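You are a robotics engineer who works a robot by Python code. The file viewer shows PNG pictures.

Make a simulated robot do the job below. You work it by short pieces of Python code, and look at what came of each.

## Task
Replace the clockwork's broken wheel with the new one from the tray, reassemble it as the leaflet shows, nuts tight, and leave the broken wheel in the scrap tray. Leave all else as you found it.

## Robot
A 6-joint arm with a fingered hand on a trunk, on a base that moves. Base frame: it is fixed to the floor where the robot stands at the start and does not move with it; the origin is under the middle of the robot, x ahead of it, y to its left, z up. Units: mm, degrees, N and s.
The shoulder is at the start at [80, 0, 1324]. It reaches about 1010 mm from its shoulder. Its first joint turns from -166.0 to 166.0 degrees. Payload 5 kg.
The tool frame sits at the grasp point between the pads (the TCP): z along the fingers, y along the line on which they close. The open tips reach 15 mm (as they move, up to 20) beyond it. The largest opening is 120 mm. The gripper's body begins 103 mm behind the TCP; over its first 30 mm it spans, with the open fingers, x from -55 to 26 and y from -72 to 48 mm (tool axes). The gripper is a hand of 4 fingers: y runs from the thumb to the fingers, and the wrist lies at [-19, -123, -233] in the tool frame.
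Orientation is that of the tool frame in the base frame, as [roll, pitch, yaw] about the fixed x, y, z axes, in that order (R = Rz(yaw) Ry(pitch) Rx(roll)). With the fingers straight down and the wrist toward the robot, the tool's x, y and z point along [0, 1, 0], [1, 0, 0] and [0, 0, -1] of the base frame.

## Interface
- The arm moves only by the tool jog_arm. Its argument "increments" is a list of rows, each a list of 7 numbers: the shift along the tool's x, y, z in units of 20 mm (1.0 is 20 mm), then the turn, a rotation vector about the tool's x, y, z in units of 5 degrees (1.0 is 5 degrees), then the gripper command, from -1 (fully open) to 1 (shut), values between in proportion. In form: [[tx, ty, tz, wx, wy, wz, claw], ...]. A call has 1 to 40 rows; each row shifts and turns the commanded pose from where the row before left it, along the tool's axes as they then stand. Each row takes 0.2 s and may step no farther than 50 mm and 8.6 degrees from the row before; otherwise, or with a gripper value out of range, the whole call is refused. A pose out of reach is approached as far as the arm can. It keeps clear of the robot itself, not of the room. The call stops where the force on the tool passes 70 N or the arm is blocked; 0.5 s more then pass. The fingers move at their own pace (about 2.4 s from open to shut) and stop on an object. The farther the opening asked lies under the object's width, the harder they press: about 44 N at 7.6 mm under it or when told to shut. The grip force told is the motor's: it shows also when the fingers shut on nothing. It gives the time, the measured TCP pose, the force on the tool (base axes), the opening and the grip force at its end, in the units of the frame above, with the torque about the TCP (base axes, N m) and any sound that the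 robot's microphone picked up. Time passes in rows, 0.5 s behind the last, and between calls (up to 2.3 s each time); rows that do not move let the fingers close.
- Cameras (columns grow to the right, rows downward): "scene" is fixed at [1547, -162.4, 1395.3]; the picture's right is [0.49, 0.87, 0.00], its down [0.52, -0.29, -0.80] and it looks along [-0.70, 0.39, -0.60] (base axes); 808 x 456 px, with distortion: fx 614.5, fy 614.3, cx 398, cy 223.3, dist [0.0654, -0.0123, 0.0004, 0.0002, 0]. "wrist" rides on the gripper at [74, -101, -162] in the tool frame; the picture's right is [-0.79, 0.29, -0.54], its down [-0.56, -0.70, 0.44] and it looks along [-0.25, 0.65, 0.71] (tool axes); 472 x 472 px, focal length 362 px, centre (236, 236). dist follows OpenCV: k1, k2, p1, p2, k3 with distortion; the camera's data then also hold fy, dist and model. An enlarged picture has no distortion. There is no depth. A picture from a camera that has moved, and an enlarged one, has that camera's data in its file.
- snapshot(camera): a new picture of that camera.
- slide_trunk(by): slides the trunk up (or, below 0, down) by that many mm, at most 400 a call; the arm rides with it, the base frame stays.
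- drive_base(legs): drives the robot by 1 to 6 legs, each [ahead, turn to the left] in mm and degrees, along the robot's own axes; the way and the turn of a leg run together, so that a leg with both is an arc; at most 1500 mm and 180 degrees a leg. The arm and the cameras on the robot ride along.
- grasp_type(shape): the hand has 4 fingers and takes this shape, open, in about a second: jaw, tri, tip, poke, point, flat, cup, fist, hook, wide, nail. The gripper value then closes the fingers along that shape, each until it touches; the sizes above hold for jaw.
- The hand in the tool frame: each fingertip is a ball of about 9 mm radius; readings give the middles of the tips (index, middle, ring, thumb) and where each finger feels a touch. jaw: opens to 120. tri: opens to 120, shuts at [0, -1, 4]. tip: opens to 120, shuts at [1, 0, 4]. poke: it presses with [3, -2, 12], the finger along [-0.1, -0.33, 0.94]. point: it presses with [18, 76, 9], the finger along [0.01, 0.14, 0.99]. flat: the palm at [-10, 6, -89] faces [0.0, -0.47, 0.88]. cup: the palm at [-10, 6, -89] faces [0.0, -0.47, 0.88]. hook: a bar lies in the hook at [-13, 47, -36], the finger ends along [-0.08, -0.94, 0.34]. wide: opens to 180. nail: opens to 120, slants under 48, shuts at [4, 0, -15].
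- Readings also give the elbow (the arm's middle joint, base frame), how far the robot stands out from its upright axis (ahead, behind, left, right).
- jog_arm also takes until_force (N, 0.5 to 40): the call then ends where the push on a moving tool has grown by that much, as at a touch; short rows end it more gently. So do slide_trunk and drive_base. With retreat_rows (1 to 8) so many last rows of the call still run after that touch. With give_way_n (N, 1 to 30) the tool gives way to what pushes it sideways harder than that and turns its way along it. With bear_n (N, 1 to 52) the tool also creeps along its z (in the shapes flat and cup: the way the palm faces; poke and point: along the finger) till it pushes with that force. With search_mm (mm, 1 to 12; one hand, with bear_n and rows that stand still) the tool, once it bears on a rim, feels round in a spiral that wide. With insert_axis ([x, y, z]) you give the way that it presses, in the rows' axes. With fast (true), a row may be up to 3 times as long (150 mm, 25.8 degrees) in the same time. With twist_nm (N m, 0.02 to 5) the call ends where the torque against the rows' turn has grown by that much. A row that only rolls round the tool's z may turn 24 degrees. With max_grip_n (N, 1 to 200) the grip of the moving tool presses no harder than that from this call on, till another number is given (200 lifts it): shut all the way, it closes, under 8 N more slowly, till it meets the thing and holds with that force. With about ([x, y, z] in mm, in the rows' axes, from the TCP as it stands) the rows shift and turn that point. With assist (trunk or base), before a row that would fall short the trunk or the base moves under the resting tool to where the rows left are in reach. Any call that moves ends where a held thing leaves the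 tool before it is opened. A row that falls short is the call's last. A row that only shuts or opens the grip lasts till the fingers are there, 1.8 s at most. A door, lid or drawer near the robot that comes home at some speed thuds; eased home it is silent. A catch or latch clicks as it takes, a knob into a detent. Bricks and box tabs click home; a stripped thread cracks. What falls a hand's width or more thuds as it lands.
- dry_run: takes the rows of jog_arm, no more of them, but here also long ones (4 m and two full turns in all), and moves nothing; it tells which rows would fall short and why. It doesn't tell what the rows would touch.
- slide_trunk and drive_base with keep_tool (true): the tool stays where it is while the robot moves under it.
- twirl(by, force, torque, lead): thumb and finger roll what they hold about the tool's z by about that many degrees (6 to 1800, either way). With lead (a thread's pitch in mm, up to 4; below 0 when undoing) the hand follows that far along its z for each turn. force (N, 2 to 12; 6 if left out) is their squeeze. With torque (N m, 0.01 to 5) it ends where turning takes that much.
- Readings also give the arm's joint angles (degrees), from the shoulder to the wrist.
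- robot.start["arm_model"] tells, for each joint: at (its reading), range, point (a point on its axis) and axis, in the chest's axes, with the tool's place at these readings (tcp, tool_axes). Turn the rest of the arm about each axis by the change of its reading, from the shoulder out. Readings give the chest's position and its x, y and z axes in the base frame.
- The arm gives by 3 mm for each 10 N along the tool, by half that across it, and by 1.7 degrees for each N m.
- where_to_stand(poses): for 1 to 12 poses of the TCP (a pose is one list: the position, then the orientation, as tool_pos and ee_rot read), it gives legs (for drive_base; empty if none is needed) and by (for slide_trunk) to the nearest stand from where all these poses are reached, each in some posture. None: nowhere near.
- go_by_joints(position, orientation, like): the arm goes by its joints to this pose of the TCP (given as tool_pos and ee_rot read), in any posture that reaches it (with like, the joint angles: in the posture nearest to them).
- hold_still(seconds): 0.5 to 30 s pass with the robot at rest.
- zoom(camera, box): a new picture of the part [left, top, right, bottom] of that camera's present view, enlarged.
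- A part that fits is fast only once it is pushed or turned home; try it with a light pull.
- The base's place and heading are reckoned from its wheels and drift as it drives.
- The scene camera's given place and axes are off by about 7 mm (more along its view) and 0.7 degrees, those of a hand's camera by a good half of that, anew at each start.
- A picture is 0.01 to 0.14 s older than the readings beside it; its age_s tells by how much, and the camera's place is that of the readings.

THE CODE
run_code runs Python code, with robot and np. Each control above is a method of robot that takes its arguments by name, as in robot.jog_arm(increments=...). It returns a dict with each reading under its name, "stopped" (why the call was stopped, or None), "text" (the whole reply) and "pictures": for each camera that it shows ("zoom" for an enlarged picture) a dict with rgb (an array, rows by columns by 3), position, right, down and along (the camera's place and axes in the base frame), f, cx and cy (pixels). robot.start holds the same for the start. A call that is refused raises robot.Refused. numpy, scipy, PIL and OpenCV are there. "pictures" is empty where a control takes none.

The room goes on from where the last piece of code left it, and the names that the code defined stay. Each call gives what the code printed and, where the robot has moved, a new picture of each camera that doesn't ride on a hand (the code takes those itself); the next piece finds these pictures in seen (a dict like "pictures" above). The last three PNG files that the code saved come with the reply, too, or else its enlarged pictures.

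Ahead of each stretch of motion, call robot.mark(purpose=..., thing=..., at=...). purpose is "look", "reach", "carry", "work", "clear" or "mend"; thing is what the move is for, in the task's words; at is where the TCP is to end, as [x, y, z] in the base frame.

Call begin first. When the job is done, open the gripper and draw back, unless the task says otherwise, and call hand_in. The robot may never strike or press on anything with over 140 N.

Request:
begin()

```text
The code runs in /workdir/runs/start0.
time: 0.0
tool_pos: [467.9, 368.5, 984.8]
ee_rot: [179.9, 0.0, 90.0]
wrist_force: [-0.1, 0.1, 0.4]
ft_torque: [0.01, -0.03, 0.0]
width: 119.4
finger_force: 0.1
shape: jaw
fingertips: [[7.5, 67.3, 4.6], [-14.7, 68.9, 5.0], [-35.4, 68.7, 0.6], [-0.3, -68.6, 2.0]]
joint angles: [-52.7, 24.4, 0.0, 118.8, -31.8, -114.9, 31.7]
elbow: [206.3, 163.3, 966.6]
trunk travel left (down, up): [-603.0, 237.0]
robot x, y, heading: [0.4, 1.1, -0.1]
stands out: [560.0, 296.0, 459.0, 338.0]
chest position: [-0.9, -0.1, 1323.1]
chest axes: [[1.0, 0.0, -0.0001], [0.0, 1.0, -0.0001], [0.0001, 0.0001, 1.0]]
at 0 s; pictures: scene
```

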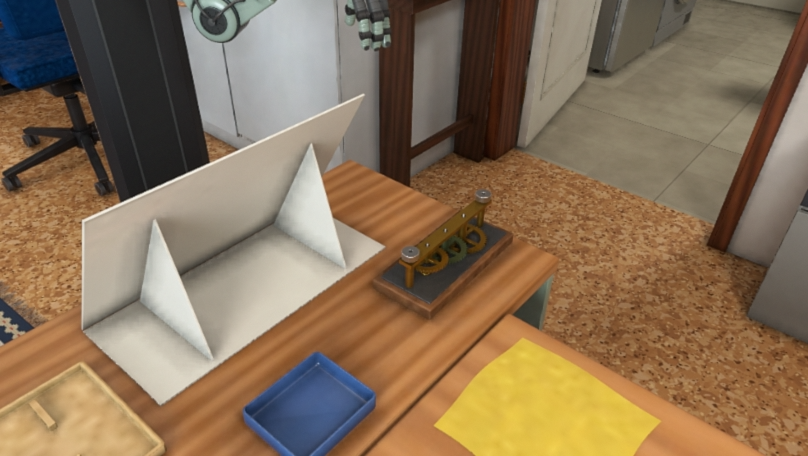

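```python
print(robot.start.keys())
print(robot.start['text'])
print(robot.start['arm_model'])
from PIL import Image
def save(p,name,scale=1):
    im=Image.fromarray(p['rgb'])
    if scale!=1: im=im.resize((int(im.width*scale),int(im.height*scale)),Image.LANCZOS)
    im.save(name)
r=robot.snapshot(camera='wrist'); print({k:v for k,v in r['pictures']['wrist'].items() if k!='rgb'})
save(r['pictures']['wrist'],'w0.png',2)
r=robot.zoom(camera='scene',box=[360,170,530,330]); print({k:v for k,v in r['pictures']['zoom'].items() if k!='rgb'})
save(r['pictures']['zoom'],'z0.png')
r=robot.zoom(camera='scene',box=[0,300,400,456]); 
save(r['pictures']['zoom'],'z1.png')
print({k:v for k,v in robot.start['pictures']['scene'].items() if k!='rgb'})
```

```text
dict_keys(['stopped', 'text', 'time', 'tool_pos', 'ee_rot', 'wrist_force', 'ft_torque', 'width', 'finger_force', 'shape', 'fingertips', 'joint angles', 'elbow', 'trunk travel left (down, up)', 'robot x, y, heading', 'stands out', 'chest position', 'chest axes', 'pictures', 'arm_model'])
time: 0.0
tool_pos: [467.9, 368.5, 984.8]
ee_rot: [179.9, 0.0, 90.0]
wrist_force: [-0.1, 0.1, 0.4]
ft_torque: [0.01, -0.03, 0.0]
width: 119.4
finger_force: 0.1
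shape: jaw
fingertips: [[7.5, 67.3, 4.6], [-14.7, 68.9, 5.0], [-35.4, 68.7, 0.6], [-0.3, -68.6, 2.0]]
joint angles: [-52.7, 24.4, 0.0, 118.8, -31.8, -114.9, 31.7]
elbow: [206.3, 163.3, 966.6]
trunk travel left (down, up): [-603.0, 237.0]
robot x, y, heading: [0.4, 1.1, -0.1]
stands out: [560.0, 296.0, 459.0, 338.0]
chest position: [-0.9, -0.1, 1323.1]
chest axes: [[1.0, 0.0, -0.0001], [0.0, 1.0, -0.0001], [0.0001, 0.0001, 1.0]]
{'at': [-52.67, 24.4, 0.0, 118.8, -31.81, -114.9, 31.71], 'range': [[-164.0, 164.0], [-66.0, 124.0], [0.0, 0.0], [2.0, 147.0], [-164.0, 164.0], [-115.0, 115.0], [-172.0, 172.0]], 'point': [[79.9, -0.2, 105.1], [79.9, -0.2, 0.1], [110.5, 40.0, -111.2], [203.3, 161.6, -354.7], [261.6, 238.1, -290.8], [345.6, 348.2, -105.7], [387.7, 348.2, -161.6]], 'axis': [[0.0001, 0.0001, -1.0], [0.7952, -0.6064, 0.0], [0.0, 0.0, 0.0], [0.7952, -0.6064, 0.0], [0.3633, 0.4763, 0.8007], [0.4198, -0.8509, 0.3157], [0.6015, 0.0003, -0.7989]], 'slides': [False, False, False, False, False, False, False], 'tcp': [468.4, 367.7, -338.8], 'tool_axes': [[0.0002, 1.0, 0.0005], [1.0, -0.0002, -0.0004], [-0.0004, 0.0005, -1.0]]}
{'position': array([ 366.8,  441.1, 1146.5]), 'right': array([ 0.2879, -0.7891,  0.5427]), 'down': array([-0.7   , -0.5601, -0.4431]), 'along': array([ 0.6535, -0.2523, -0.7136]), 'f': 361.7, 'cx': 236.0, 'cy': 236.0, 'age_s': 0.031}
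{'position': array([1547. , -162.4, 1395.3]), 'right': array([0.491 , 0.8712, 0.    ]), 'down': array([ 0.5187, -0.2923, -0.8034]), 'along': array([-0.6999,  0.3945, -0.5954]), 'f': 1750.9, 'cx': 270.7, 'cy': 151.8, 'age_s': 0.094}
{'position': array([1547. , -162.4, 1395.3]), 'right': array([0.491 , 0.8712, 0.    ]), 'down': array([ 0.5187, -0.2923, -0.8034]), 'along': array([-0.6999,  0.3945, -0.5954]), 'f': 614.5, 'cx': 398.0, 'cy': 223.3, 'fy': 614.3, 'dist': array([ 0.0654, -0.0123,  0.0004,  0.0002,  0.    ]), 'model': 'radial', 'age_s': 0.094}
at 0 s; pictures: w0.png, z0.png, z1.png
```

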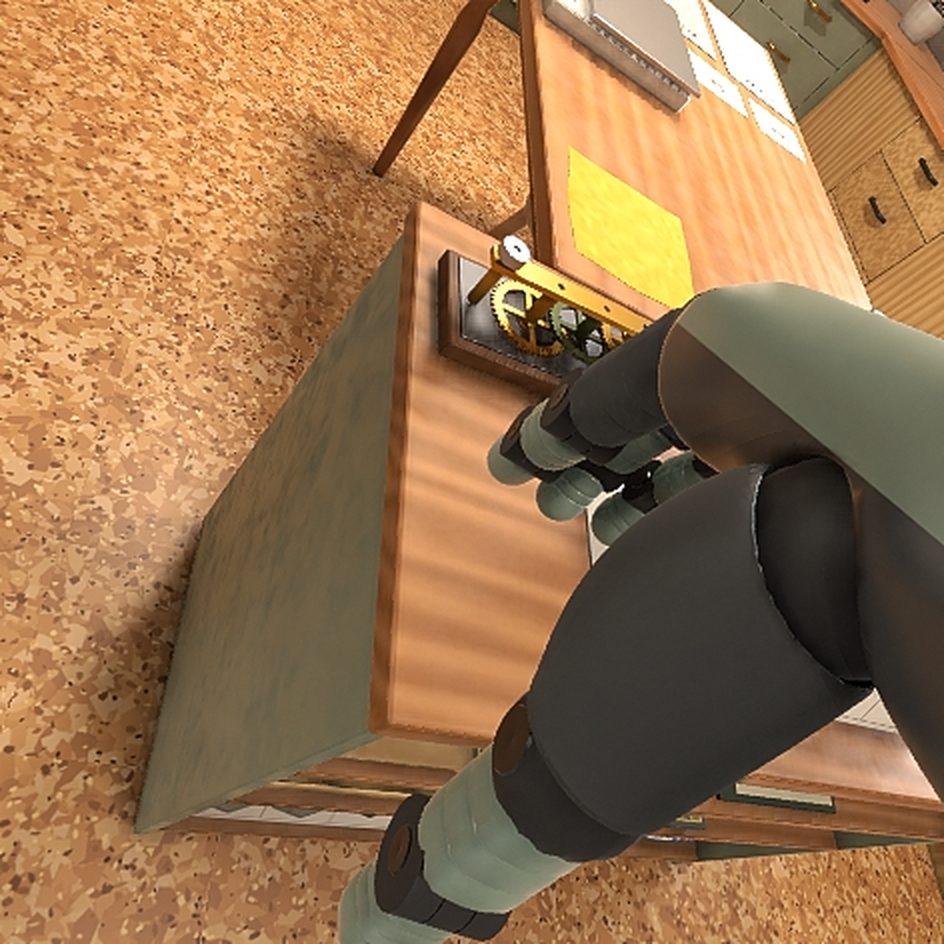

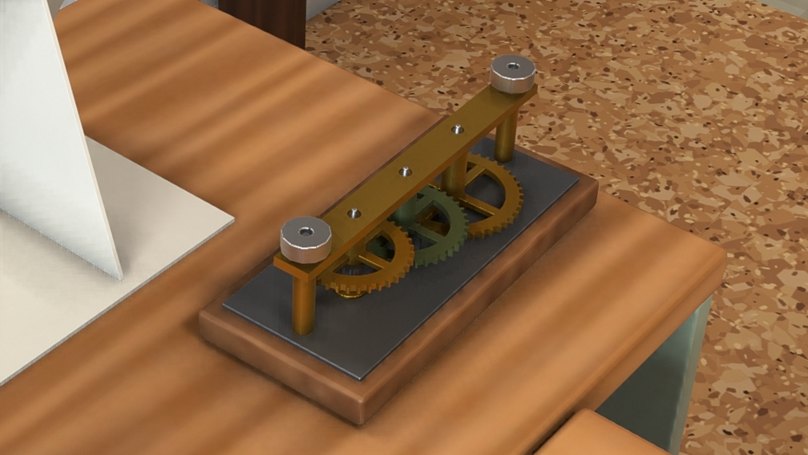

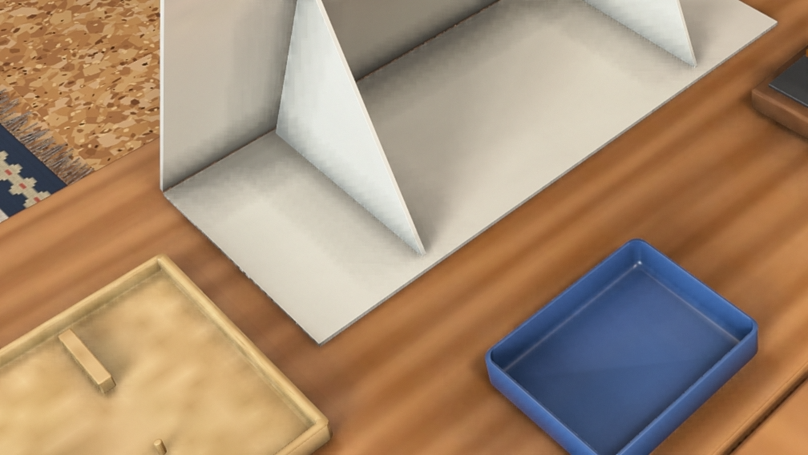

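```python
import cv2
from scipy.spatial.transform import Rotation as Rot
def ray(p,u,v):
    if 'dist' in p and p.get('dist') is not None:
        K=np.array([[p['f'],0,p['cx']],[0,p.get('fy',p['f']),p['cy']],[0,0,1]])
        x,y=cv2.undistortPoints(np.array([[[u,v]]],float),K,np.array(p['dist'],float))[0,0]
    else:
        x=(u-p['cx'])/p['f'];y=(v-p['cy'])/p['f']
    d=np.array(p['right'])*x+np.array(p['down'])*y+np.array(p['along'])
    return np.array(p['position'],float),d/np.linalg.norm(d)
def onz(p,u,v,z):
    o,d=ray(p,u,v); return o+d*(z-o[2])/d[2]
def tri(*rs):
    A=np.zeros((3,3));b=np.zeros(3)
    for o,d in rs:
        M=np.eye(3)-np.outer(d,d);A+=M;b+=M@o
    x=np.linalg.solve(A,b)
    return x,[round(float(np.linalg.norm(np.cross(x-o,d))),1) for o,d in rs]
def proj(p,X):
    q=np.array(X,float)-np.array(p['position'])
    x,y,z=q@p['right'],q@p['down'],q@p['along']
    x/=z;y/=z
    if p.get('dist') is not None:
        k=p['dist'];r2=x*x+y*y;s=1+k[0]*r2+k[1]*r2*r2
        x,y=x*s,y*s
    return np.array([p['cx']+p['f']*x,p['cy']+p['f']*y])
np.set_printoptions(precision=1,suppress=True)
S0=robot.snapshot(camera='scene')['pictures']['scene']
W0=robot.snapshot(camera='wrist')['pictures']['wrist']
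Z0=robot.zoom(camera='scene',box=[360,170,530,330])['pictures']['zoom']
print('nut',tri(ray(Z0,513,67),ray(W0,517/2,250/2)))
print('table corner',tri(ray(Z0,726,252),ray(W0,418/2,201/2)))
print('table corner2',tri(ray(S0,351,160),ray(W0,385/2,727/2)))
print('base corner',tri(ray(Z0,598,180),ray(W0,447/2,250/2)))
ZW=robot.zoom(camera='wrist',box=[205,100,345,210])['pictures']['zoom']; save(ZW,'zw.png')
Z2=robot.zoom(camera='scene',box=[0,356,178,456])['pictures']['zoom']; save(Z2,'z2.png')
Z3=robot.zoom(camera='scene',box=[390,215,500,300])['pictures']['zoom']; save(Z3,'z3.png')
```

```text
nut (array([882.4, 368.9, 832.2]), [3.5, 3.5])
table corner (array([990.9, 454.4, 737.6]), [2.3, 2.3])
table corner2 (array([531.2, 291.6, 739.2]), [5.5, 5.5])
base corner (array([922.9, 409.2, 762.1]), [3.0, 3.0])
at 0 s; pictures: zw.png, z2.png, z3.png
```

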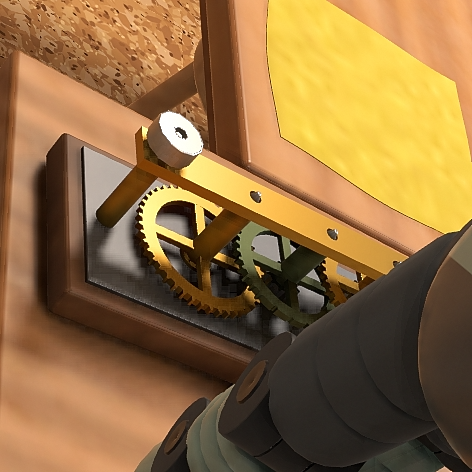

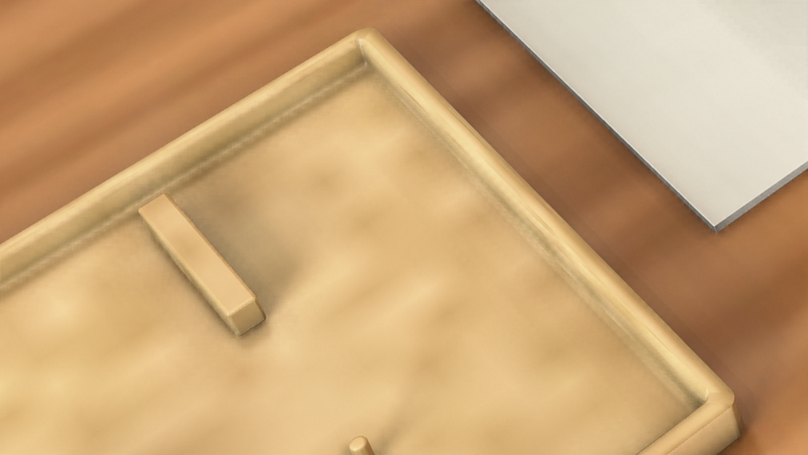

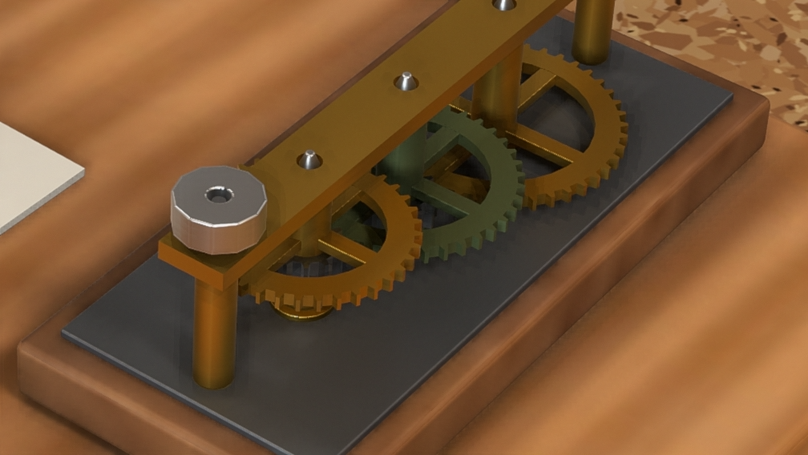

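```python
for n,(u,v,z) in dict(tc1=(557,258,740),tc2=(351,160,740),te=(0,346,740),te2=(365,455,740),
  stand1=(384,246,742),stand2=(162,404,742),stand3=(82,330,742),
  blue1=(317,351,765),blue2=(376,392,765),blue3=(243,410,765),
  tray1=(81,362,755),tray2=(163,444,755),tray3=(0,410,755),ledge=(33,402,755),ledge2=(53,424,755),peg=(79,454,760),
  y1=(523,338,740),y2=(661,423,740),y3=(435,425,740),t2=(508,314,740)).items():
    print(n,onz(S0,u,v,z))
for n,(u,v,z) in dict(nutA=(306,232,832),nutB=(513,67,832),p1=(354,211,825),p2=(405,170,825),p3=(457,127,825),
   b1=(199,312,762),b2=(360,402,762),b3=(598,180,762)).items():
    print(n,onz(Z0,u,v,z))
for z in [850,900,950,1000]:
    print(z,onz(S0,364,94,z),onz(S0,83,220,z))
```

```text
tc1 [990.2 453.9 740. ]
tc2 [536.2 295.2 740. ]
te [ 754.5 -347.5  740. ]
te2 [1157.6   12.4  740. ]
stand1 [823.8 217.9 742. ]
stand2 [ 966.9 -178.3  742. ]
stand3 [ 780.3 -247.7  742. ]
blue1 [1003.4   19.3  765. ]
blue2 [1101.7   57.   765. ]
blue3 [1045.2  -95.5  765. ]
tray1 [ 856.8 -254.7  755. ]
tray2 [1036.2 -189.   755. ]
tray3 [ 888.8 -347.3  755. ]
ledge [ 895.8 -312.7  755. ]
ledge2 [ 942.7 -294.9  755. ]
peg [1005.4 -272.7  760. ]
y1 [1103.3  292.2  740. ]
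y2 [1294.9  351.   740. ]
y3 [1163.6  106.1  740. ]
t2 [1054.7  303.1  740. ]
nutA [953.4 192.8 832. ]
nutB [881.9 373.3 832. ]
p1 [943.3 227.9 825. ]
p2 [926.5 270.5 825. ]
p3 [907.4 317.4 825. ]
b1 [910.3 152.  762. ]
b2 [1011.3  191.8  762. ]
b3 [922.6 412.9 762. ]
850 [479.  358.6 850. ] [ 670.1 -202.7  850. ]
900 [576.9 310.9 900. ] [ 750.5 -199.   900. ]
950 [674.8 263.1 950. ] [ 830.9 -195.3  950. ]
1000 [ 772.8  215.3 1000. ] [ 911.3 -191.6 1000. ]
at 0 s; pictures: none, as the robot has not moved
```

```python
Z4=robot.zoom(camera='scene',box=[410,220,490,280])['pictures']['zoom']; save(Z4,'z4.png',1.5)
ZW2=robot.zoom(camera='wrist',box=[240,120,320,200])['pictures']['zoom']; save(ZW2,'zw2.png',2)
Z5=robot.zoom(camera='scene',box=[150,0,420,150])['pictures']['zoom']; save(Z5,'z5.png',1.2)
```

```text
at 0 s; pictures: z4.png, zw2.png, z5.png
```

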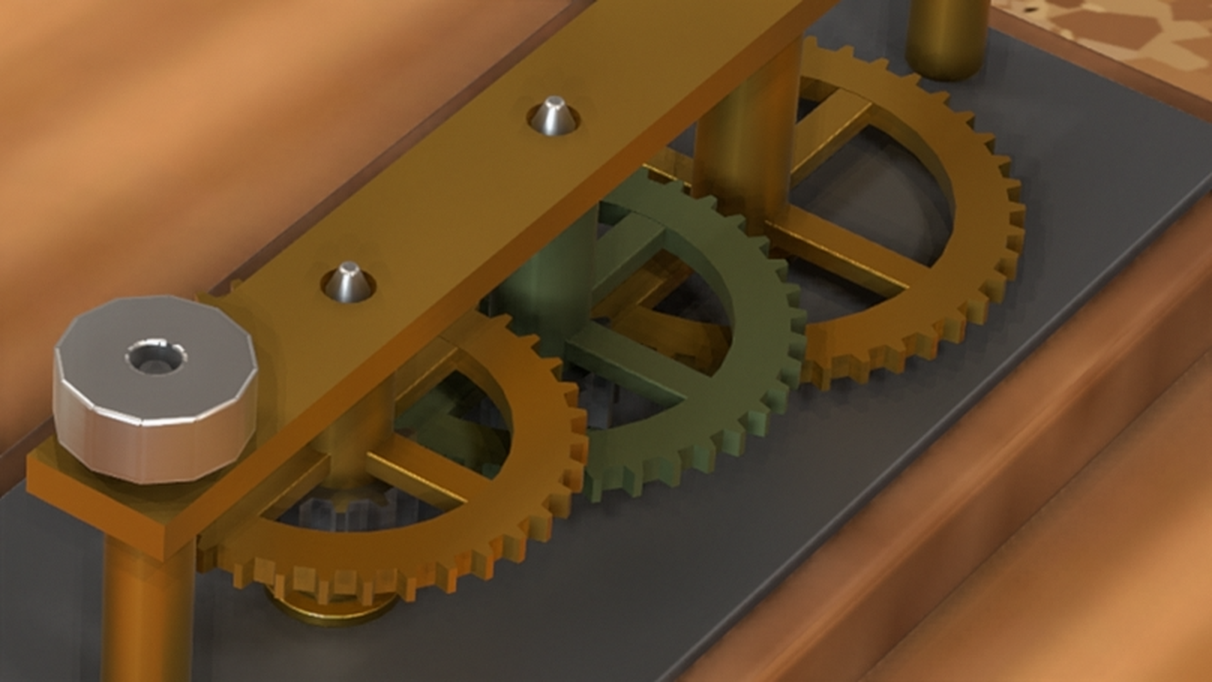

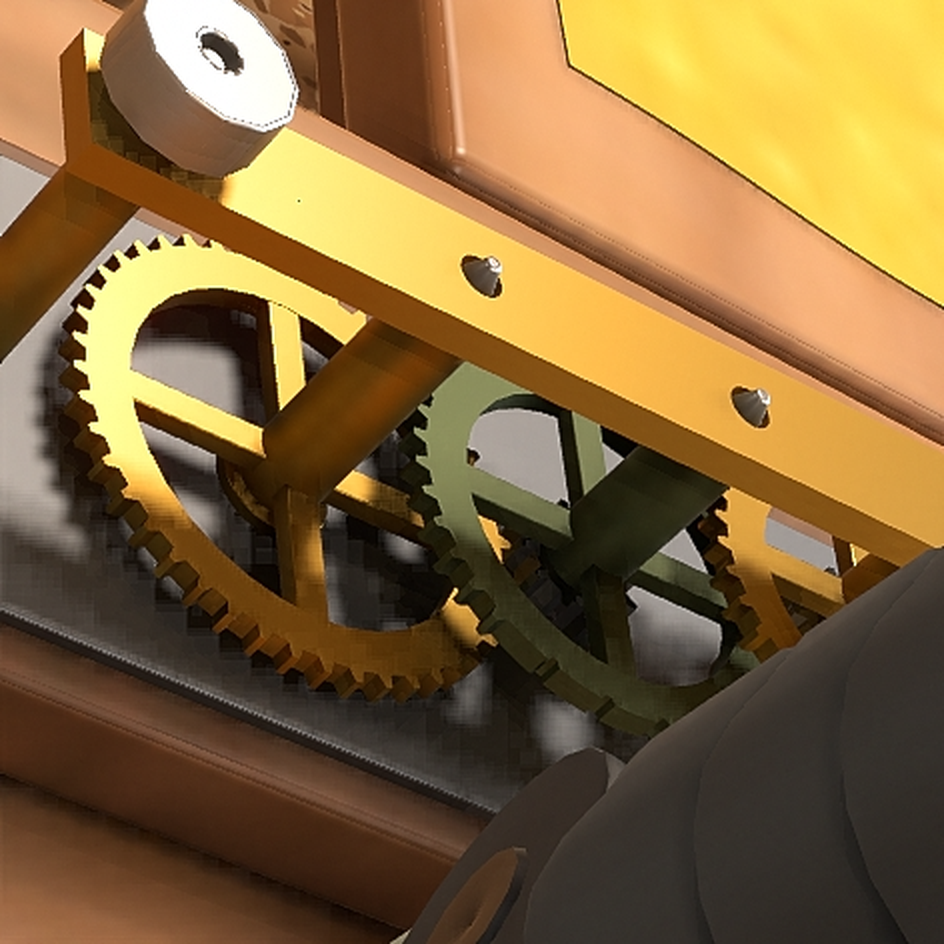

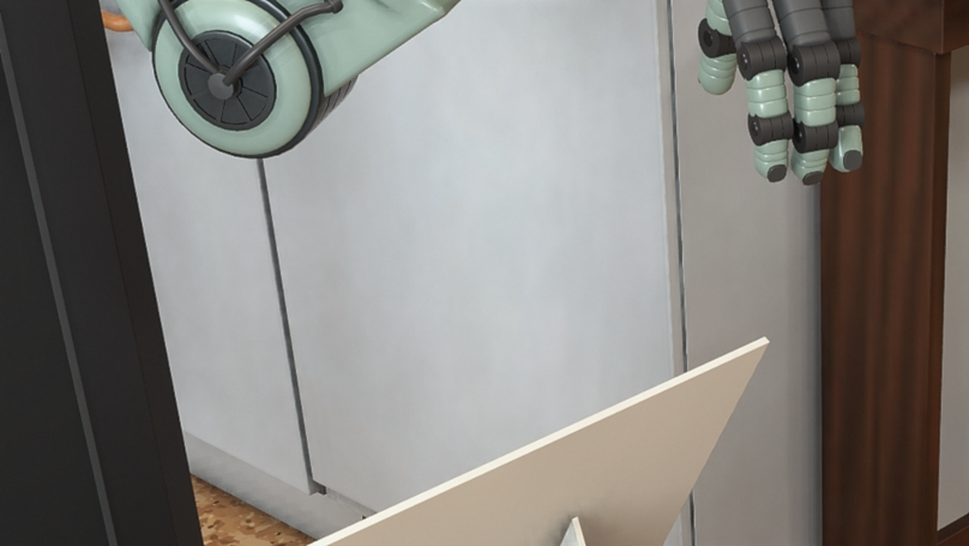

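```python
from scipy.optimize import least_squares
AM=robot.start['arm_model']
Q0=np.array(AM['at']);PT=np.array(AM['point']);AX=np.array(AM['axis']);RNG=np.array(AM['range'])
T0p=np.array(AM['tcp']);T0R=np.array(AM['tool_axes']).T
def fk(q):
    R=np.eye(3);t=np.zeros(3);pts=[]
    for i in range(7):
        pts.append(R@PT[i]+t)
        if i==2: continue
        Ri=Rot.from_rotvec(AX[i]/np.linalg.norm(AX[i])*np.radians(q[i]-Q0[i])).as_matrix()
        t=t+R@(PT[i]-Ri@PT[i]);R=R@Ri
    return R@T0p+t,R@T0R,np.array(pts)
IDX=[0,1,3,4,5,6]
def ik(p,R,chest,hd,q0):
    Rz=Rot.from_euler('z',hd,degrees=True).as_matrix()
    pl=Rz.T@(np.array(p)-chest);Rl=Rz.T@R
    def f(x):
        q=np.zeros(7);q[IDX]=x
        a,b,_=fk(q)
        return np.r_[a-pl,200*Rot.from_matrix(b@Rl.T).as_rotvec()]
    x0=np.clip(np.array(q0)[IDX],RNG[IDX,0]+.01,RNG[IDX,1]-.01)
    s=least_squares(f,x0,bounds=(RNG[IDX,0],RNG[IDX,1]))
    q=np.zeros(7);q[IDX]=s.x
    return q,np.linalg.norm(s.fun),(Rz@fk(q)[2].T).T+chest
def RR(e): return Rot.from_euler('xyz',e,degrees=True).as_matrix()
def Rdown(yaw):  # yaw = heading of tool y
    return RR([180,0,90+yaw])
CAMP=np.array([74,-101,-162.])
Rs=RR(robot.start['ee_rot']);ps=np.array(robot.start['tool_pos'])
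CAMP=Rs.T@(W0['position']-ps); CAMR=Rs.T@np.array([W0['right'],W0['down'],W0['along']]).T
print(CAMP,np.round(CAMR,3).tolist())
def camat(p,R):
    C=R@CAMR
    return dict(position=np.array(p)+R@CAMP,right=C[:,0],down=C[:,1],along=C[:,2],f=361.7,cx=236,cy=236)
U=np.array([.94,.342,0]);V=np.array([-.342,.94,0]);ZZ=np.array([0,0,1.])
def uvz(u,v,z): return U*u+V*v+ZZ*z
def touv(p): return np.array([p@U,p@V,p[2]])
leaf=[uvz(648,-80,742),uvz(648,-502,742),uvz(813,-502,1012),uvz(813,-80,1012)]
tray=[uvz(718,-535,750),uvz(909,-535,750),uvz(909,-835,750),uvz(718,-835,750)]
print([proj(S0,x) for x in leaf])
chest=np.array(robot.start['chest position'])
for p,yaw,dz in [((520,-150,1050),0,100),((500,-250,1050),0,150),((500,-300,1050),10,150),((520,-350,1000),20,150),((520,-380,1050),20,237),((480,-300,1100),20,237),((600,-450,1000),0,237)]:
    R=Rdown(yaw);c=camat(p,R)
    q,e,pts=ik(p,R,chest+[0,0,dz],0,Q0)
    print(p,yaw,q,round(e,1));print('  leaf',[proj(c,x).round() for x in leaf]);print('  tray',[proj(c,x).round() for x in tray])
```

```text
[  72.6 -100.8 -161.9] [[-0.789, -0.56, -0.252], [0.289, -0.701, 0.652], [-0.542, 0.442, 0.715]]
[array([302.6, 203.1]), array([ 80. , 330.8]), array([ 80.3, 223.5]), array([361.9,  92.9])]
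(520, -150, 1050) 0 [  28.    12.5    0.   130.8   17.4 -108.8  -17.3] 0.0
  leaf [array([-81., 176.]), array([228., 266.]), array([330.,  88.]), array([ -19., -142.])]
  tray [array([246., 235.]), array([245., 158.]), array([345., 204.]), array([358., 274.])]
(500, -250, 1050) 0 [  42.1   12.2    0.   120.    24.3 -101.9  -30.5] 0.0
  leaf [array([-155.,  112.]), array([184., 225.]), array([279.,  33.]), array([-116., -241.])]
  tray [array([205., 196.]), array([210., 123.]), array([316., 175.]), array([327., 242.])]
(500, -300, 1050) 10 [  48.3   18.7    0.   110.3   32.  -104.8  -43.2] 0.0
  leaf [array([-111.,   73.]), array([185., 223.]), array([296.,  44.]), array([ -31., -220.])]
  tray [array([212., 199.]), array([228., 134.]), array([332., 200.]), array([333., 266.])]
(520, -350, 1000) 20 [  51.    24.7    0.    91.3   35.3 -100.   -59.7] 0.0
  leaf [array([-77.,  16.]), array([195., 209.]), array([334.,  27.]), array([  39., -262.])]
  tray [array([228., 191.]), array([256., 133.]), array([360., 217.]), array([353., 284.])]
(520, -380, 1050) 20 [ 53.   26.5   0.   81.8  35.3 -94.8 -65.6] 0.0
  leaf [array([-89.,  31.]), array([169., 210.]), array([295.,  40.]), array([  15., -220.])]
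  tray [array([203., 193.]), array([234., 137.]), array([335., 218.]), array([324., 281.])]
(480, -300, 1100) 20 [  50.9   17.1    0.   105.6   36.1 -105.4  -55.6] 0.0
  leaf [array([-21.,  97.]), array([201., 248.]), array([317., 103.]), array([  80., -108.])]
  tray [array([229., 229.]), array([254., 173.]), array([346., 244.]), array([338., 307.])]
(600, -450, 1000) 0 [ 49.7  36.6   0.   56.   29.4 -69.3 -54.5] 0.0
  leaf [array([-609.,  -51.]), array([ 39., 170.]), array([ 131., -123.]), array([-850., -871.])]
  tray [array([ 80., 137.]), array([107.,  55.]), array([255., 131.]), array([257., 207.])]
at 0 s; pictures: none, as the robot has not moved
```

```python
free=np.array([[0,0],[472,0],[472,160],[350,138],[290,180],[240,220],[262,270],[290,290],[250,350],[195,400],[165,472],[0,472]],np.float32)
def marg(c,P):
    out=[]
    for x in P:
        if (x-c['position'])@c['along']<50: out.append(-999);continue
        out.append(cv2.pointPolygonTest(free,tuple(map(float,proj(c,x))),True))
    return min(out)
def edge(P): return [P[i]*(1-t)+P[(i+1)%4]*t for i in range(4) for t in (0,.33,.66)]
res=[]
for x in (420,480,540):
  for y in range(-450,200,75):
    for z in (950,1020,1100,1170):
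      for yaw in range(-50,50,10):
        for pit in (-20,-10,0,10):
          for rol in (-20,-10,0,10,20):
            R=Rdown(yaw)@Rot.from_euler('xy',[pit,rol],degrees=True).as_matrix();c=camat((x,y,z),R)
            m=marg(c,leaf)
            if m>-10:
                m=marg(c,edge(leaf)); res.append((round(min(m,marg(c,edge(tray)))),round(m),x,y,z,yaw,pit,rol))
res.sort(reverse=True);print(*res[:25],sep='\n')
print([r for r in res if r[6]==0 and r[7]==0][:10])
```

```text
(27, 27, 540, 150, 1170, -40, 10, -10)
(26, 26, 420, 150, 1170, -40, 0, 0)
(18, 18, 480, 150, 1170, -40, 10, 0)
(18, 18, 420, 150, 1100, -40, -10, 0)
(16, 18, 540, 150, 1170, -40, 0, -10)
(15, 15, 480, 150, 1170, -40, 0, -10)
(12, 12, 540, 150, 1100, -40, 0, -10)
(11, 11, 420, 150, 1170, -40, 10, 10)
(9, 11, 540, 150, 1170, -30, 10, -20)
(8, 8, 540, 150, 1170, -50, 10, 0)
(8, 8, 480, 150, 1100, -40, 0, 0)
(8, 8, 420, 150, 1170, -50, 0, 20)
(7, 7, 480, 150, 1170, -40, 0, 0)
(7, 7, 480, 150, 1170, -50, 10, 10)
(7, 7, 420, 150, 1170, -50, 10, 20)
(6, 6, 420, 150, 1100, -40, 0, 10)
(5, 8, 480, 150, 1170, -30, -20, 0)
(5, 5, 540, 150, 1170, -30, -20, 0)
(4, 4, 420, 150, 1170, -40, -10, 0)
(1, 23, 480, 150, 1100, -40, -10, 0)
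(1, 11, 420, 150, 1170, -30, -20, 0)
(1, 3, 420, 150, 1100, -40, -10, 10)
(0, 9, 420, 150, 1170, -30, 0, -10)
(0, 0, 540, 150, 1170, -50, 10, 10)
(0, 0, 420, 150, 1170, -40, 0, 10)
[(26, 26, 420, 150, 1170, -40, 0, 0), (8, 8, 480, 150, 1100, -40, 0, 0), (7, 7, 480, 150, 1170, -40, 0, 0), (-7, 12, 420, 75, 1170, -30, 0, 0), (-7, 6, 540, 150, 1170, -40, 0, 0), (-9, -9, 540, 150, 1100, -50, 0, 0), (-23, -7, 480, 75, 1100, -30, 0, 0), (-24, 9, 480, 75, 1170, -30, 0, 0), (-38, 3, 420, 0, 1170, -20, 0, 0), (-38, -8, 480, 150, 1170, -30, 0, 0)]
at 0 s; pictures: none, as the robot has not moved
```

```python
def board_dist(P):
    P=np.atleast_2d(P);o=leaf[0];e1=leaf[1]-o;e2=leaf[3]-o
    a=np.clip((P-o)@e1/(e1@e1),0,1);b=np.clip((P-o)@e2/(e2@e2),0,1)
    return np.linalg.norm(P-(o+a[:,None]*e1+b[:,None]*e2),axis=1)
def seg(a,b,n=12): return a+np.linspace(0,1,n)[:,None]*(b-a)
def clear(p,R,pts):
    p=np.array(p,float)
    c=[board_dist(seg(pts[1],pts[3])).min()-60,board_dist(seg(pts[3],pts[5])).min()-55,
       board_dist(seg(pts[5],p+R@[-15,-30,-120])).min()-55,board_dist(p+R@CAMP).min()-35,
       board_dist(seg(p+R@[-15,0,-100],p+R@[-15,0,0])).min()-70]
    return min(c)
tg=dict(nutA=uvz(962,-147,826),nutB=uvz(958,46,826),w1=uvz(964,-108,805),w2=uvz(962,-62,805),scrap=uvz(1004,-390,800),peg=uvz(851,-600,790),new=uvz(851,-750,790))
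for us,vs,dz in [(240,-250,0),(240,-250,80),(240,-150,50),(270,-250,50),(270,-200,100)]:
    ch=uvz(us,vs,1323+dz);print(us,vs,dz)
    for n,p in tg.items():
        s=''
        for yaw in range(-90,91,15):
            R=Rdown(20+yaw);q,e,pts=ik(p,R,ch,20,[0,50,0,40,0,-50,0])
            if e<1: s+=f' {yaw}:{clear(p,R,pts):.0f}(e{q[3]:.0f})'
        print('  ',n,s)
r=robot.where_to_stand(poses=[list(tg['nutB'])+[180,0,90],list(tg['new'])+[180,0,110],list(tg['scrap'])+[180,0,110]]);print(r['text'])
r=robot.where_to_stand(poses=[list(uvz(1200,-400,800))+[180,0,110]]);print(r['text'])
```

```text
240 -250 0
   nutA  -90:-1(e49) -75:-13(e61) -60:-18(e71) -45:-20(e79) -30:-15(e84) -15:-16(e88) 0:-16(e89) 15:-16(e88) 30:-22(e85) 45:-23(e79) 60:-21(e71) 75:-15(e61) 90:-2(e49)
   nutB  -60:106(e37) -45:91(e53) -30:77(e63) -15:58(e71) 0:36(e75) 15:10(e76) 30:-11(e75) 45:-19(e71) 60:-16(e64) 75:-9(e55) 90:11(e40)
   w1  -90:10(e35) -75:-6(e52) -60:-14(e63) -45:-25(e72) -30:-32(e79) -15:-35(e83) 0:-35(e85) 15:-34(e84) 30:-39(e81) 45:-36(e75) 60:-33(e68) 75:-27(e58) 90:-10(e44)
   w2  -90:59(e12) -75:29(e44) -60:20(e57) -45:9(e67) -30:-7(e75) -15:-26(e80) 0:-35(e82) 15:-34(e82) 30:-38(e80) 45:-35(e75) 60:-33(e67) 75:-27(e57) 90:-10(e43)
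   scrap  -90:-11(e42) -75:-28(e56) -60:-37(e65) -45:-44(e71) -30:-36(e74) -15:-40(e74) 0:-38(e72) 15:-37(e67) 30:-34(e58) 45:-23(e46) 60:11(e23)
   peg  -90:-43(e77) -75:-54(e83) -60:-29(e86) -45:-5(e88) -30:-15(e87) -15:-31(e84) 0:-1(e79) 15:30(e72) 30:60(e62) 45:81(e51) 60:80(e34)
   new  -90:35(e53) -75:54(e60) -60:78(e64) -45:99(e64) -30:101(e60) -15:117(e54) 0:142(e42)
240 -250 80
   nutA  -90:39(e25) -75:11(e46) -60:-1(e59) -45:-6(e67) -30:-9(e74) -15:-9(e77) 0:-10(e79) 15:-9(e77) 30:-9(e74) 45:-5(e68) 60:0(e59) 75:15(e47) 90:45(e25)
   nutB  -45:109(e34) -30:88(e49) -15:66(e58) 0:42(e63) 15:19(e65) 30:1(e63) 45:-1(e59) 60:6(e50) 75:25(e36)
   w1  -75:24(e29) -60:1(e48) -45:-15(e59) -30:-26(e66) -15:-28(e71) 0:-28(e73) 15:-28(e72) 30:-25(e69) 45:-20(e63) 60:-13(e54) 75:6(e40)
   w2  -60:35(e39) -45:19(e53) -30:-1(e62) -15:-21(e67) 0:-28(e70) 15:-27(e70) 30:-25(e67) 45:-20(e62) 60:-13(e53) 75:6(e39)
   scrap  -75:6(e36) -60:-11(e50) -45:-22(e57) -30:-24(e61) -15:-27(e61) 0:-25(e58) 15:-18(e52) 30:-9(e41)
   peg  -90:-38(e64) -75:-54(e70) -60:-29(e74) -45:-5(e76) -30:-15(e75) -15:-31(e72) 0:-1(e66) 15:30(e58) 30:60(e46) 45:81(e25)
   new  -90:45(e31) -75:61(e43) -60:85(e47) -45:99(e47) -30:101(e43) -15:117(e32)
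240 -150 50
   nutA  -90:12(e51) -75:0(e62) -60:-7(e71) -45:-13(e78) -30:-12(e82) -15:-12(e85) 0:-12(e84) 15:-12(e82) 30:-14(e77) 45:-10(e70) 60:-5(e61) 75:7(e49) 90:36(e30)
   nutB  -75:128(e36) -60:122(e52) -45:110(e63) -30:94(e71) -15:73(e76) 0:47(e79) 15:21(e79) 30:-0(e76) 45:-9(e71) 60:-8(e64) 75:1(e53) 90:24(e38)
   w1  -90:27(e41) -75:14(e55) -60:2(e65) -45:-14(e73) -30:-28(e78) -15:-31(e81) 0:-32(e81) 15:-31(e79) 30:-31(e74) 45:-25(e68) 60:-20(e58) 75:-6(e46) 90:30(e23)
   w2  -90:60(e33) -75:47(e51) -60:37(e62) -45:23(e70) -30:4(e76) -15:-20(e79) 0:-31(e80) 15:-31(e79) 30:-30(e75) 45:-26(e69) 60:-22(e60) 75:-10(e48) 90:20(e29)
   scrap  -75:-2(e39) -60:-17(e50) -45:-26(e56) -30:-25(e59) -15:-27(e57) 0:-24(e52) 15:-15(e42) 30:6(e19)
   peg  -90:-38(e54) -75:-54(e61) -60:-29(e65) -45:-5(e66) -30:-15(e63) -15:-31(e58) 0:-1(e48) 15:30(e32)
   new 
270 -250 50
   nutA  -90:5(e51) -75:-5(e63) -60:-12(e72) -45:-14(e79) -30:-13(e85) -15:-13(e88) 0:-13(e89) 15:-13(e88) 30:-17(e85) 45:-16(e80) 60:-14(e73) 75:-8(e64) 90:6(e52)
   nutB  -60:107(e39) -45:92(e54) -30:77(e64) -15:58(e71) 0:37(e75) 15:12(e77) 30:-7(e76) 45:-12(e72) 60:-9(e66) 75:-1(e57) 90:17(e44)
   w1  -90:15(e38) -75:-1(e53) -60:-12(e64) -45:-22(e72) -30:-30(e79) -15:-32(e83) 0:-32(e84) 15:-31(e84) 30:-33(e81) 45:-30(e76) 60:-27(e69) 75:-19(e59) 90:-2(e47)
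   w2  -90:56(e21) -75:32(e45) -60:21(e58) -45:10(e68) -30:-6(e75) -15:-24(e79) 0:-32(e82) 15:-31(e82) 30:-33(e80) 45:-29(e75) 60:-27(e68) 75:-19(e59) 90:-2(e46)
   scrap  -90:-3(e45) -75:-20(e57) -60:-29(e66) -45:-36(e71) -30:-32(e74) -15:-35(e75) 0:-34(e72) 15:-31(e67) 30:-27(e59) 45:-15(e48) 60:16(e28)
   peg  -90:-41(e76) -75:-54(e82) -60:-29(e85) -45:-5(e86) -30:-15(e85) -15:-31(e82) 0:-1(e77) 15:30(e70) 30:60(e61) 45:81(e49) 60:80(e31)
   new  -90:35(e53) -75:54(e59) -60:78(e62) -45:99(e62) -30:101(e58) -15:117(e51) 0:142(e38)
270 -200 100
   nutA  -90:21(e46) -75:6(e59) -60:-2(e68) -45:-7(e75) -30:-9(e80) -15:-9(e83) 0:-9(e83) 15:-9(e82) 30:-8(e78) 45:-5(e72) 60:0(e63) 75:13(e53) 90:36(e38)
   nutB  -60:121(e40) -45:105(e54) -30:89(e63) -15:69(e69) 0:44(e73) 15:21(e74) 30:2(e72) 45:-3(e68) 60:1(e61) 75:14(e51) 90:40(e35)
   w1  -90:37(e31) -75:15(e49) -60:1(e60) -45:-13(e68) -30:-26(e74) -15:-28(e78) 0:-28(e79) 15:-27(e77) 30:-25(e74) 45:-20(e68) 60:-13(e59) 75:2(e48) 90:32(e30)
   w2  -75:48(e42) -60:34(e55) -45:21(e64) -30:2(e71) -15:-20(e75) 0:-28(e77) 15:-28(e77) 30:-24(e73) 45:-21(e68) 60:-14(e60) 75:-0(e49) 90:29(e32)
   scrap  -90:39(e22) -75:3(e44) -60:-10(e54) -45:-20(e60) -30:-22(e62) -15:-24(e62) 0:-22(e58) 15:-14(e51) 30:-3(e38)
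   peg  -90:-37(e61) -75:-54(e67) -60:-29(e70) -45:-5(e71) -30:-15(e69) -15:-31(e65) 0:-1(e58) 15:30(e47) 30:60(e29)
   new  -75:60(e28) -60:83(e34) -45:99(e32) -30:101(e15)
legs: [[0.0, -31.0], [437.3, 0.0], [0.0, 31.0]]
by: -200.0
legs: None
by: None
at 0 s; pictures: scene
```

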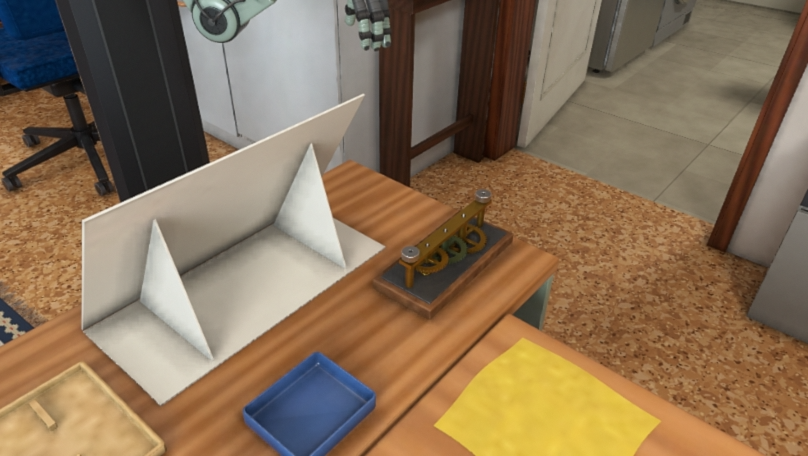

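```python
G=[leaf[0]+a*(leaf[1]-leaf[0])+b*(leaf[3]-leaf[0]) for a in np.linspace(.03,.97,8) for b in np.linspace(.03,.97,6)]
def frac(c,P): return np.mean([marg(c,[x])>0 for x in P])
for dz in (100,160,230):
    for a in (-10,-15,-20,-25,-30,-40):
        Rz=Rot.from_euler('z',a,degrees=True).as_matrix()
        c=camat(Rz@ps+[0,0,dz],Rz@Rs);print(dz,a,round(frac(c,G),2),end=' | ')
    print()
out=[]
for dz in (100,):
  for x in (480,540,600):
    for y in range(-150,300,75):
      for z in (1000,1050,1100):
        for yaw in (-60,-45,-30,-15,0):
          for pit in (-20,-10,0):
            R=Rdown(yaw)@Rot.from_euler('x',pit,degrees=True).as_matrix()
            c=camat((x,y,z),R);f=frac(c,G)
            if f>.95:
                q,e,pts=ik((x,y,z),R,chest+[0,0,dz],0,Q0)
                if e<1: out.append((round(f,2),round(marg(c,edge(leaf))),x,y,z,yaw,pit,q.round()))
out.sort(key=lambda t:-t[1]);print(*out[:20],sep='\n')
print((Rdown(0)@Rot.from_euler('x',-20,degrees=True).as_matrix())[:,2])
```

```text
100 -10 0.15 | 100 -15 0.33 | 100 -20 0.52 | 100 -25 0.73 | 100 -30 0.9 | 100 -40 0.71 | 
160 -10 0.23 | 160 -15 0.42 | 160 -20 0.58 | 160 -25 0.79 | 160 -30 0.96 | 160 -40 0.71 | 
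230 -10 0.38 | 230 -15 0.5 | 230 -20 0.69 | 230 -25 0.85 | 230 -30 0.98 | 230 -40 0.69 | 
(np.float64(1.0), 32, 600, 225, 1000, -60, -20, array([ -43.,   29.,    0.,   83.,  -62., -113.,   78.]))
(np.float64(1.0), 24, 540, 225, 1100, -45, -20, array([ -49.,   24.,    0.,  111.,  -67., -115.,   51.]))
(np.float64(1.0), 17, 600, 150, 1050, -45, -20, array([ -37.,   19.,    0.,  109.,  -59., -104.,   54.]))
(np.float64(1.0), 17, 600, 225, 1000, -60, -10, array([ -40.,   29.,    0.,   88.,  -53., -115.,   75.]))
(np.float64(1.0), 16, 480, 225, 1000, -45, -20, array([ -55.,   12.,    0.,  110.,  -65., -114.,   67.]))
(np.float64(1.0), 16, 540, 150, 1000, -45, -20, array([ -42.,   10.,    0.,  113.,  -60., -104.,   61.]))
(np.float64(1.0), 12, 540, 150, 1050, -45, -10, array([ -37.,   16.,    0.,  119.,  -53., -114.,   50.]))
(np.float64(1.0), 5, 540, 225, 1050, -45, -20, array([ -49.,   20.,    0.,  108.,  -64., -112.,   59.]))
(np.float64(1.0), 3, 540, 150, 1050, -45, -20, array([ -42.,   13.,    0.,  117.,  -62., -108.,   53.]))
(np.float64(1.0), 3, 600, 150, 1100, -45, -10, array([ -33.,   26.,    0.,  113.,  -52., -114.,   44.]))
(np.float64(0.96), 1, 480, 150, 1050, -30, -20, array([ -46.,    2.,    0.,  133.,  -57., -104.,   46.]))
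(np.float64(0.98), 0, 480, 150, 1100, -30, -20, array([ -46.,    7.,    0.,  137.,  -59., -109.,   37.]))
(np.float64(0.98), 0, 600, 150, 1000, -45, -20, array([ -37.,   15.,    0.,  104.,  -57., -100.,   60.]))
(np.float64(0.98), -1, 540, 225, 1000, -45, -20, array([ -49.,   16.,    0.,  103.,  -62., -108.,   66.]))
(np.float64(1.0), -1, 600, 150, 1100, -45, -20, array([ -37.,   23.,    0.,  112.,  -60., -108.,   47.]))
(np.float64(1.0), -1, 600, 225, 1100, -45, -20, array([ -43.,   28.,    0.,  103.,  -63., -110.,   53.]))
(np.float64(0.98), -4, 600, 150, 1050, -45, -10, array([ -33.,   22.,    0.,  110.,  -49., -110.,   51.]))
(np.float64(1.0), -5, 480, 75, 1100, -30, -10, array([ -29.,    8.,    0.,  144.,  -44., -115.,   26.]))
(np.float64(0.98), -10, 480, 75, 1050, -30, -10, array([ -29.,    1.,    0.,  141.,  -41., -107.,   34.]))
(np.float64(0.96), -10, 540, 150, 1100, -30, -20, array([ -39.,   12.,    0.,  130.,  -54., -104.,   37.]))
[ 0.3 -0.  -0.9]
at 0 s; pictures: none, as the robot has not moved
```

```python
robot.mark(purpose='look',thing='leaflet',at=[590,75,1145])
r=robot.slide_trunk(by=160);print(r['stopped'],r['tool_pos'])
r=robot.drive_base(legs=[[0,-30]]);print(r['text'])
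W1=robot.snapshot(camera='wrist')['pictures']['wrist'];save(W1,'w1.png',2)
```

```text
None [468.1, 368.4, 1143.4]
time: 4.7
tool_pos: [589.6, 89.9, 1144.9]
ee_rot: [180.0, 0.1, 60.2]
wrist_force: [-0.4, -0.3, 0.0]
ft_torque: [-0.01, -0.01, 0.02]
width: 119.8
finger_force: 0.1
shape: jaw
fingertips: [[7.5, 67.3, 4.6], [-14.7, 68.9, 5.0], [-35.4, 68.7, 0.6], [-0.3, -68.6, 2.0]]
joint angles: [-52.7, 24.5, 0.0, 118.9, -31.8, -115.0, 31.6]
elbow: [257.1, 40.9, 1129.0]
trunk travel left (down, up): [-762.0, 78.0]
robot x, y, heading: [0.3, 1.3, -29.5]
stands out: [560.0, 296.0, 459.0, 338.0]
chest position: [0.6, 1.0, 1483.1]
chest axes: [[0.8698, -0.4935, 0.0001], [0.4935, 0.8698, -0.0004], [0.0001, 0.0004, 1.0]]
at 5 s; pictures: scene, w1.png
```

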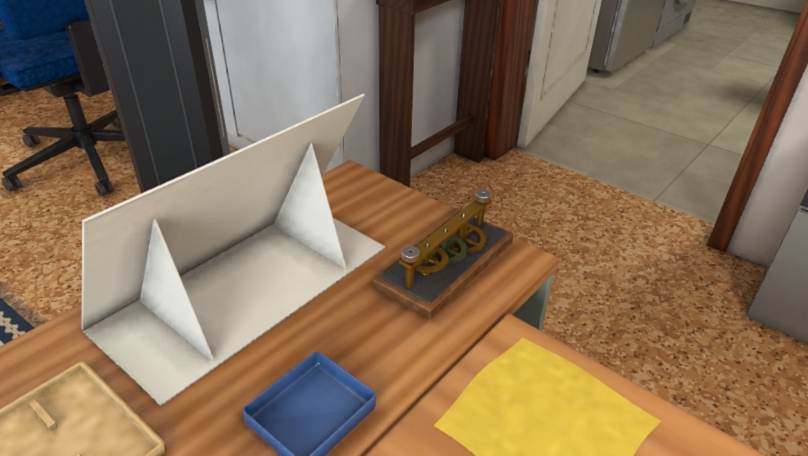

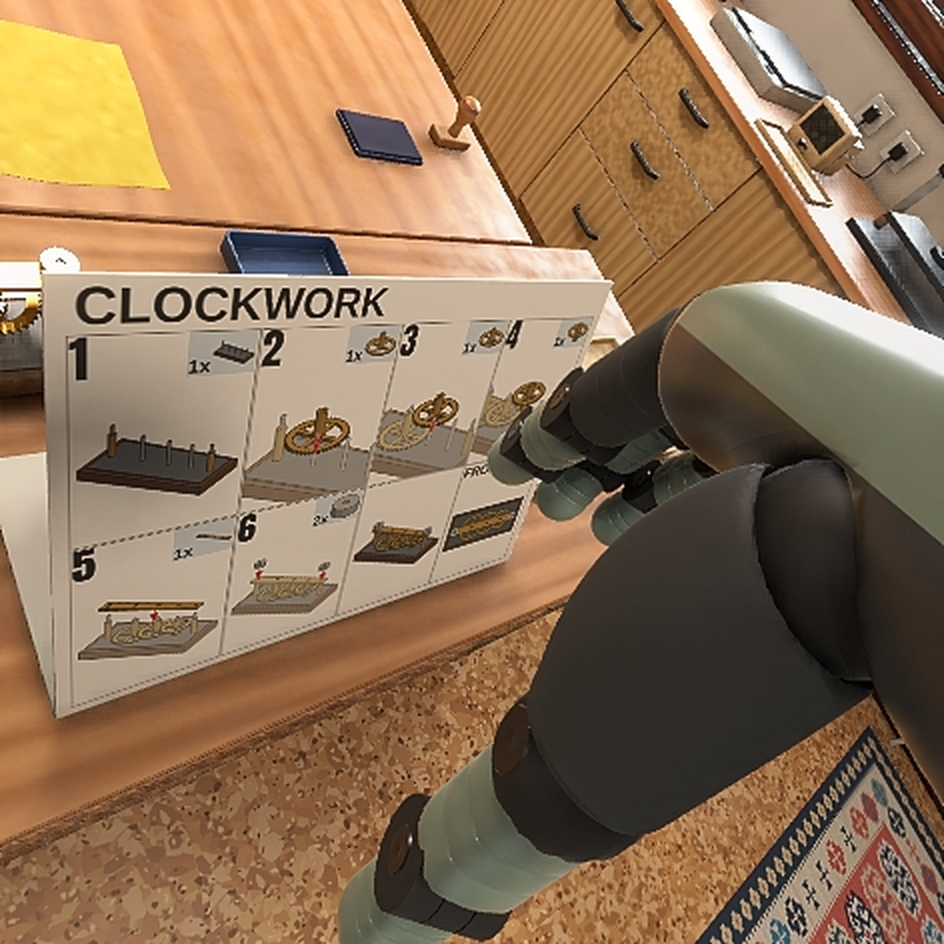

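```python
A=robot.zoom(camera='wrist',box=[25,150,195,280])['pictures']['zoom'];save(A,'a.png',2.2)
B=robot.zoom(camera='wrist',box=[170,150,310,300])['pictures']['zoom'];save(B,'b.png',2.2)
C=robot.zoom(camera='wrist',box=[25,235,195,360])['pictures']['zoom'];save(C,'c.png',2.2)
print('TL',tri(ray(S0,364,94),ray(W1,42/2,273/2)));print('TR',tri(ray(S0,83,220),ray(W1,611/2,282/2)))
print('BR',tri(ray(S0,82,330),ray(W1,507/2,563/2)));print('BL',onz(W1,57/2,717/2,741))
print('nutA',tri(ray(Z0,306,232),ray(W1,60/2,260/2)))
```

```text
TL (array([ 790. ,  203. , 1008.4]), [3.6, 3.6])
TR (array([ 926. , -192.2, 1010.5]), [1.8, 1.8])
BR (array([ 783. , -248.2,  745.1]), [1.0, 1.0])
BL [644.3 148.2 741. ]
nutA (array([953.5, 190.3, 832.3]), [2.2, 2.2])
at 5 s; pictures: a.png, b.png, c.png
```

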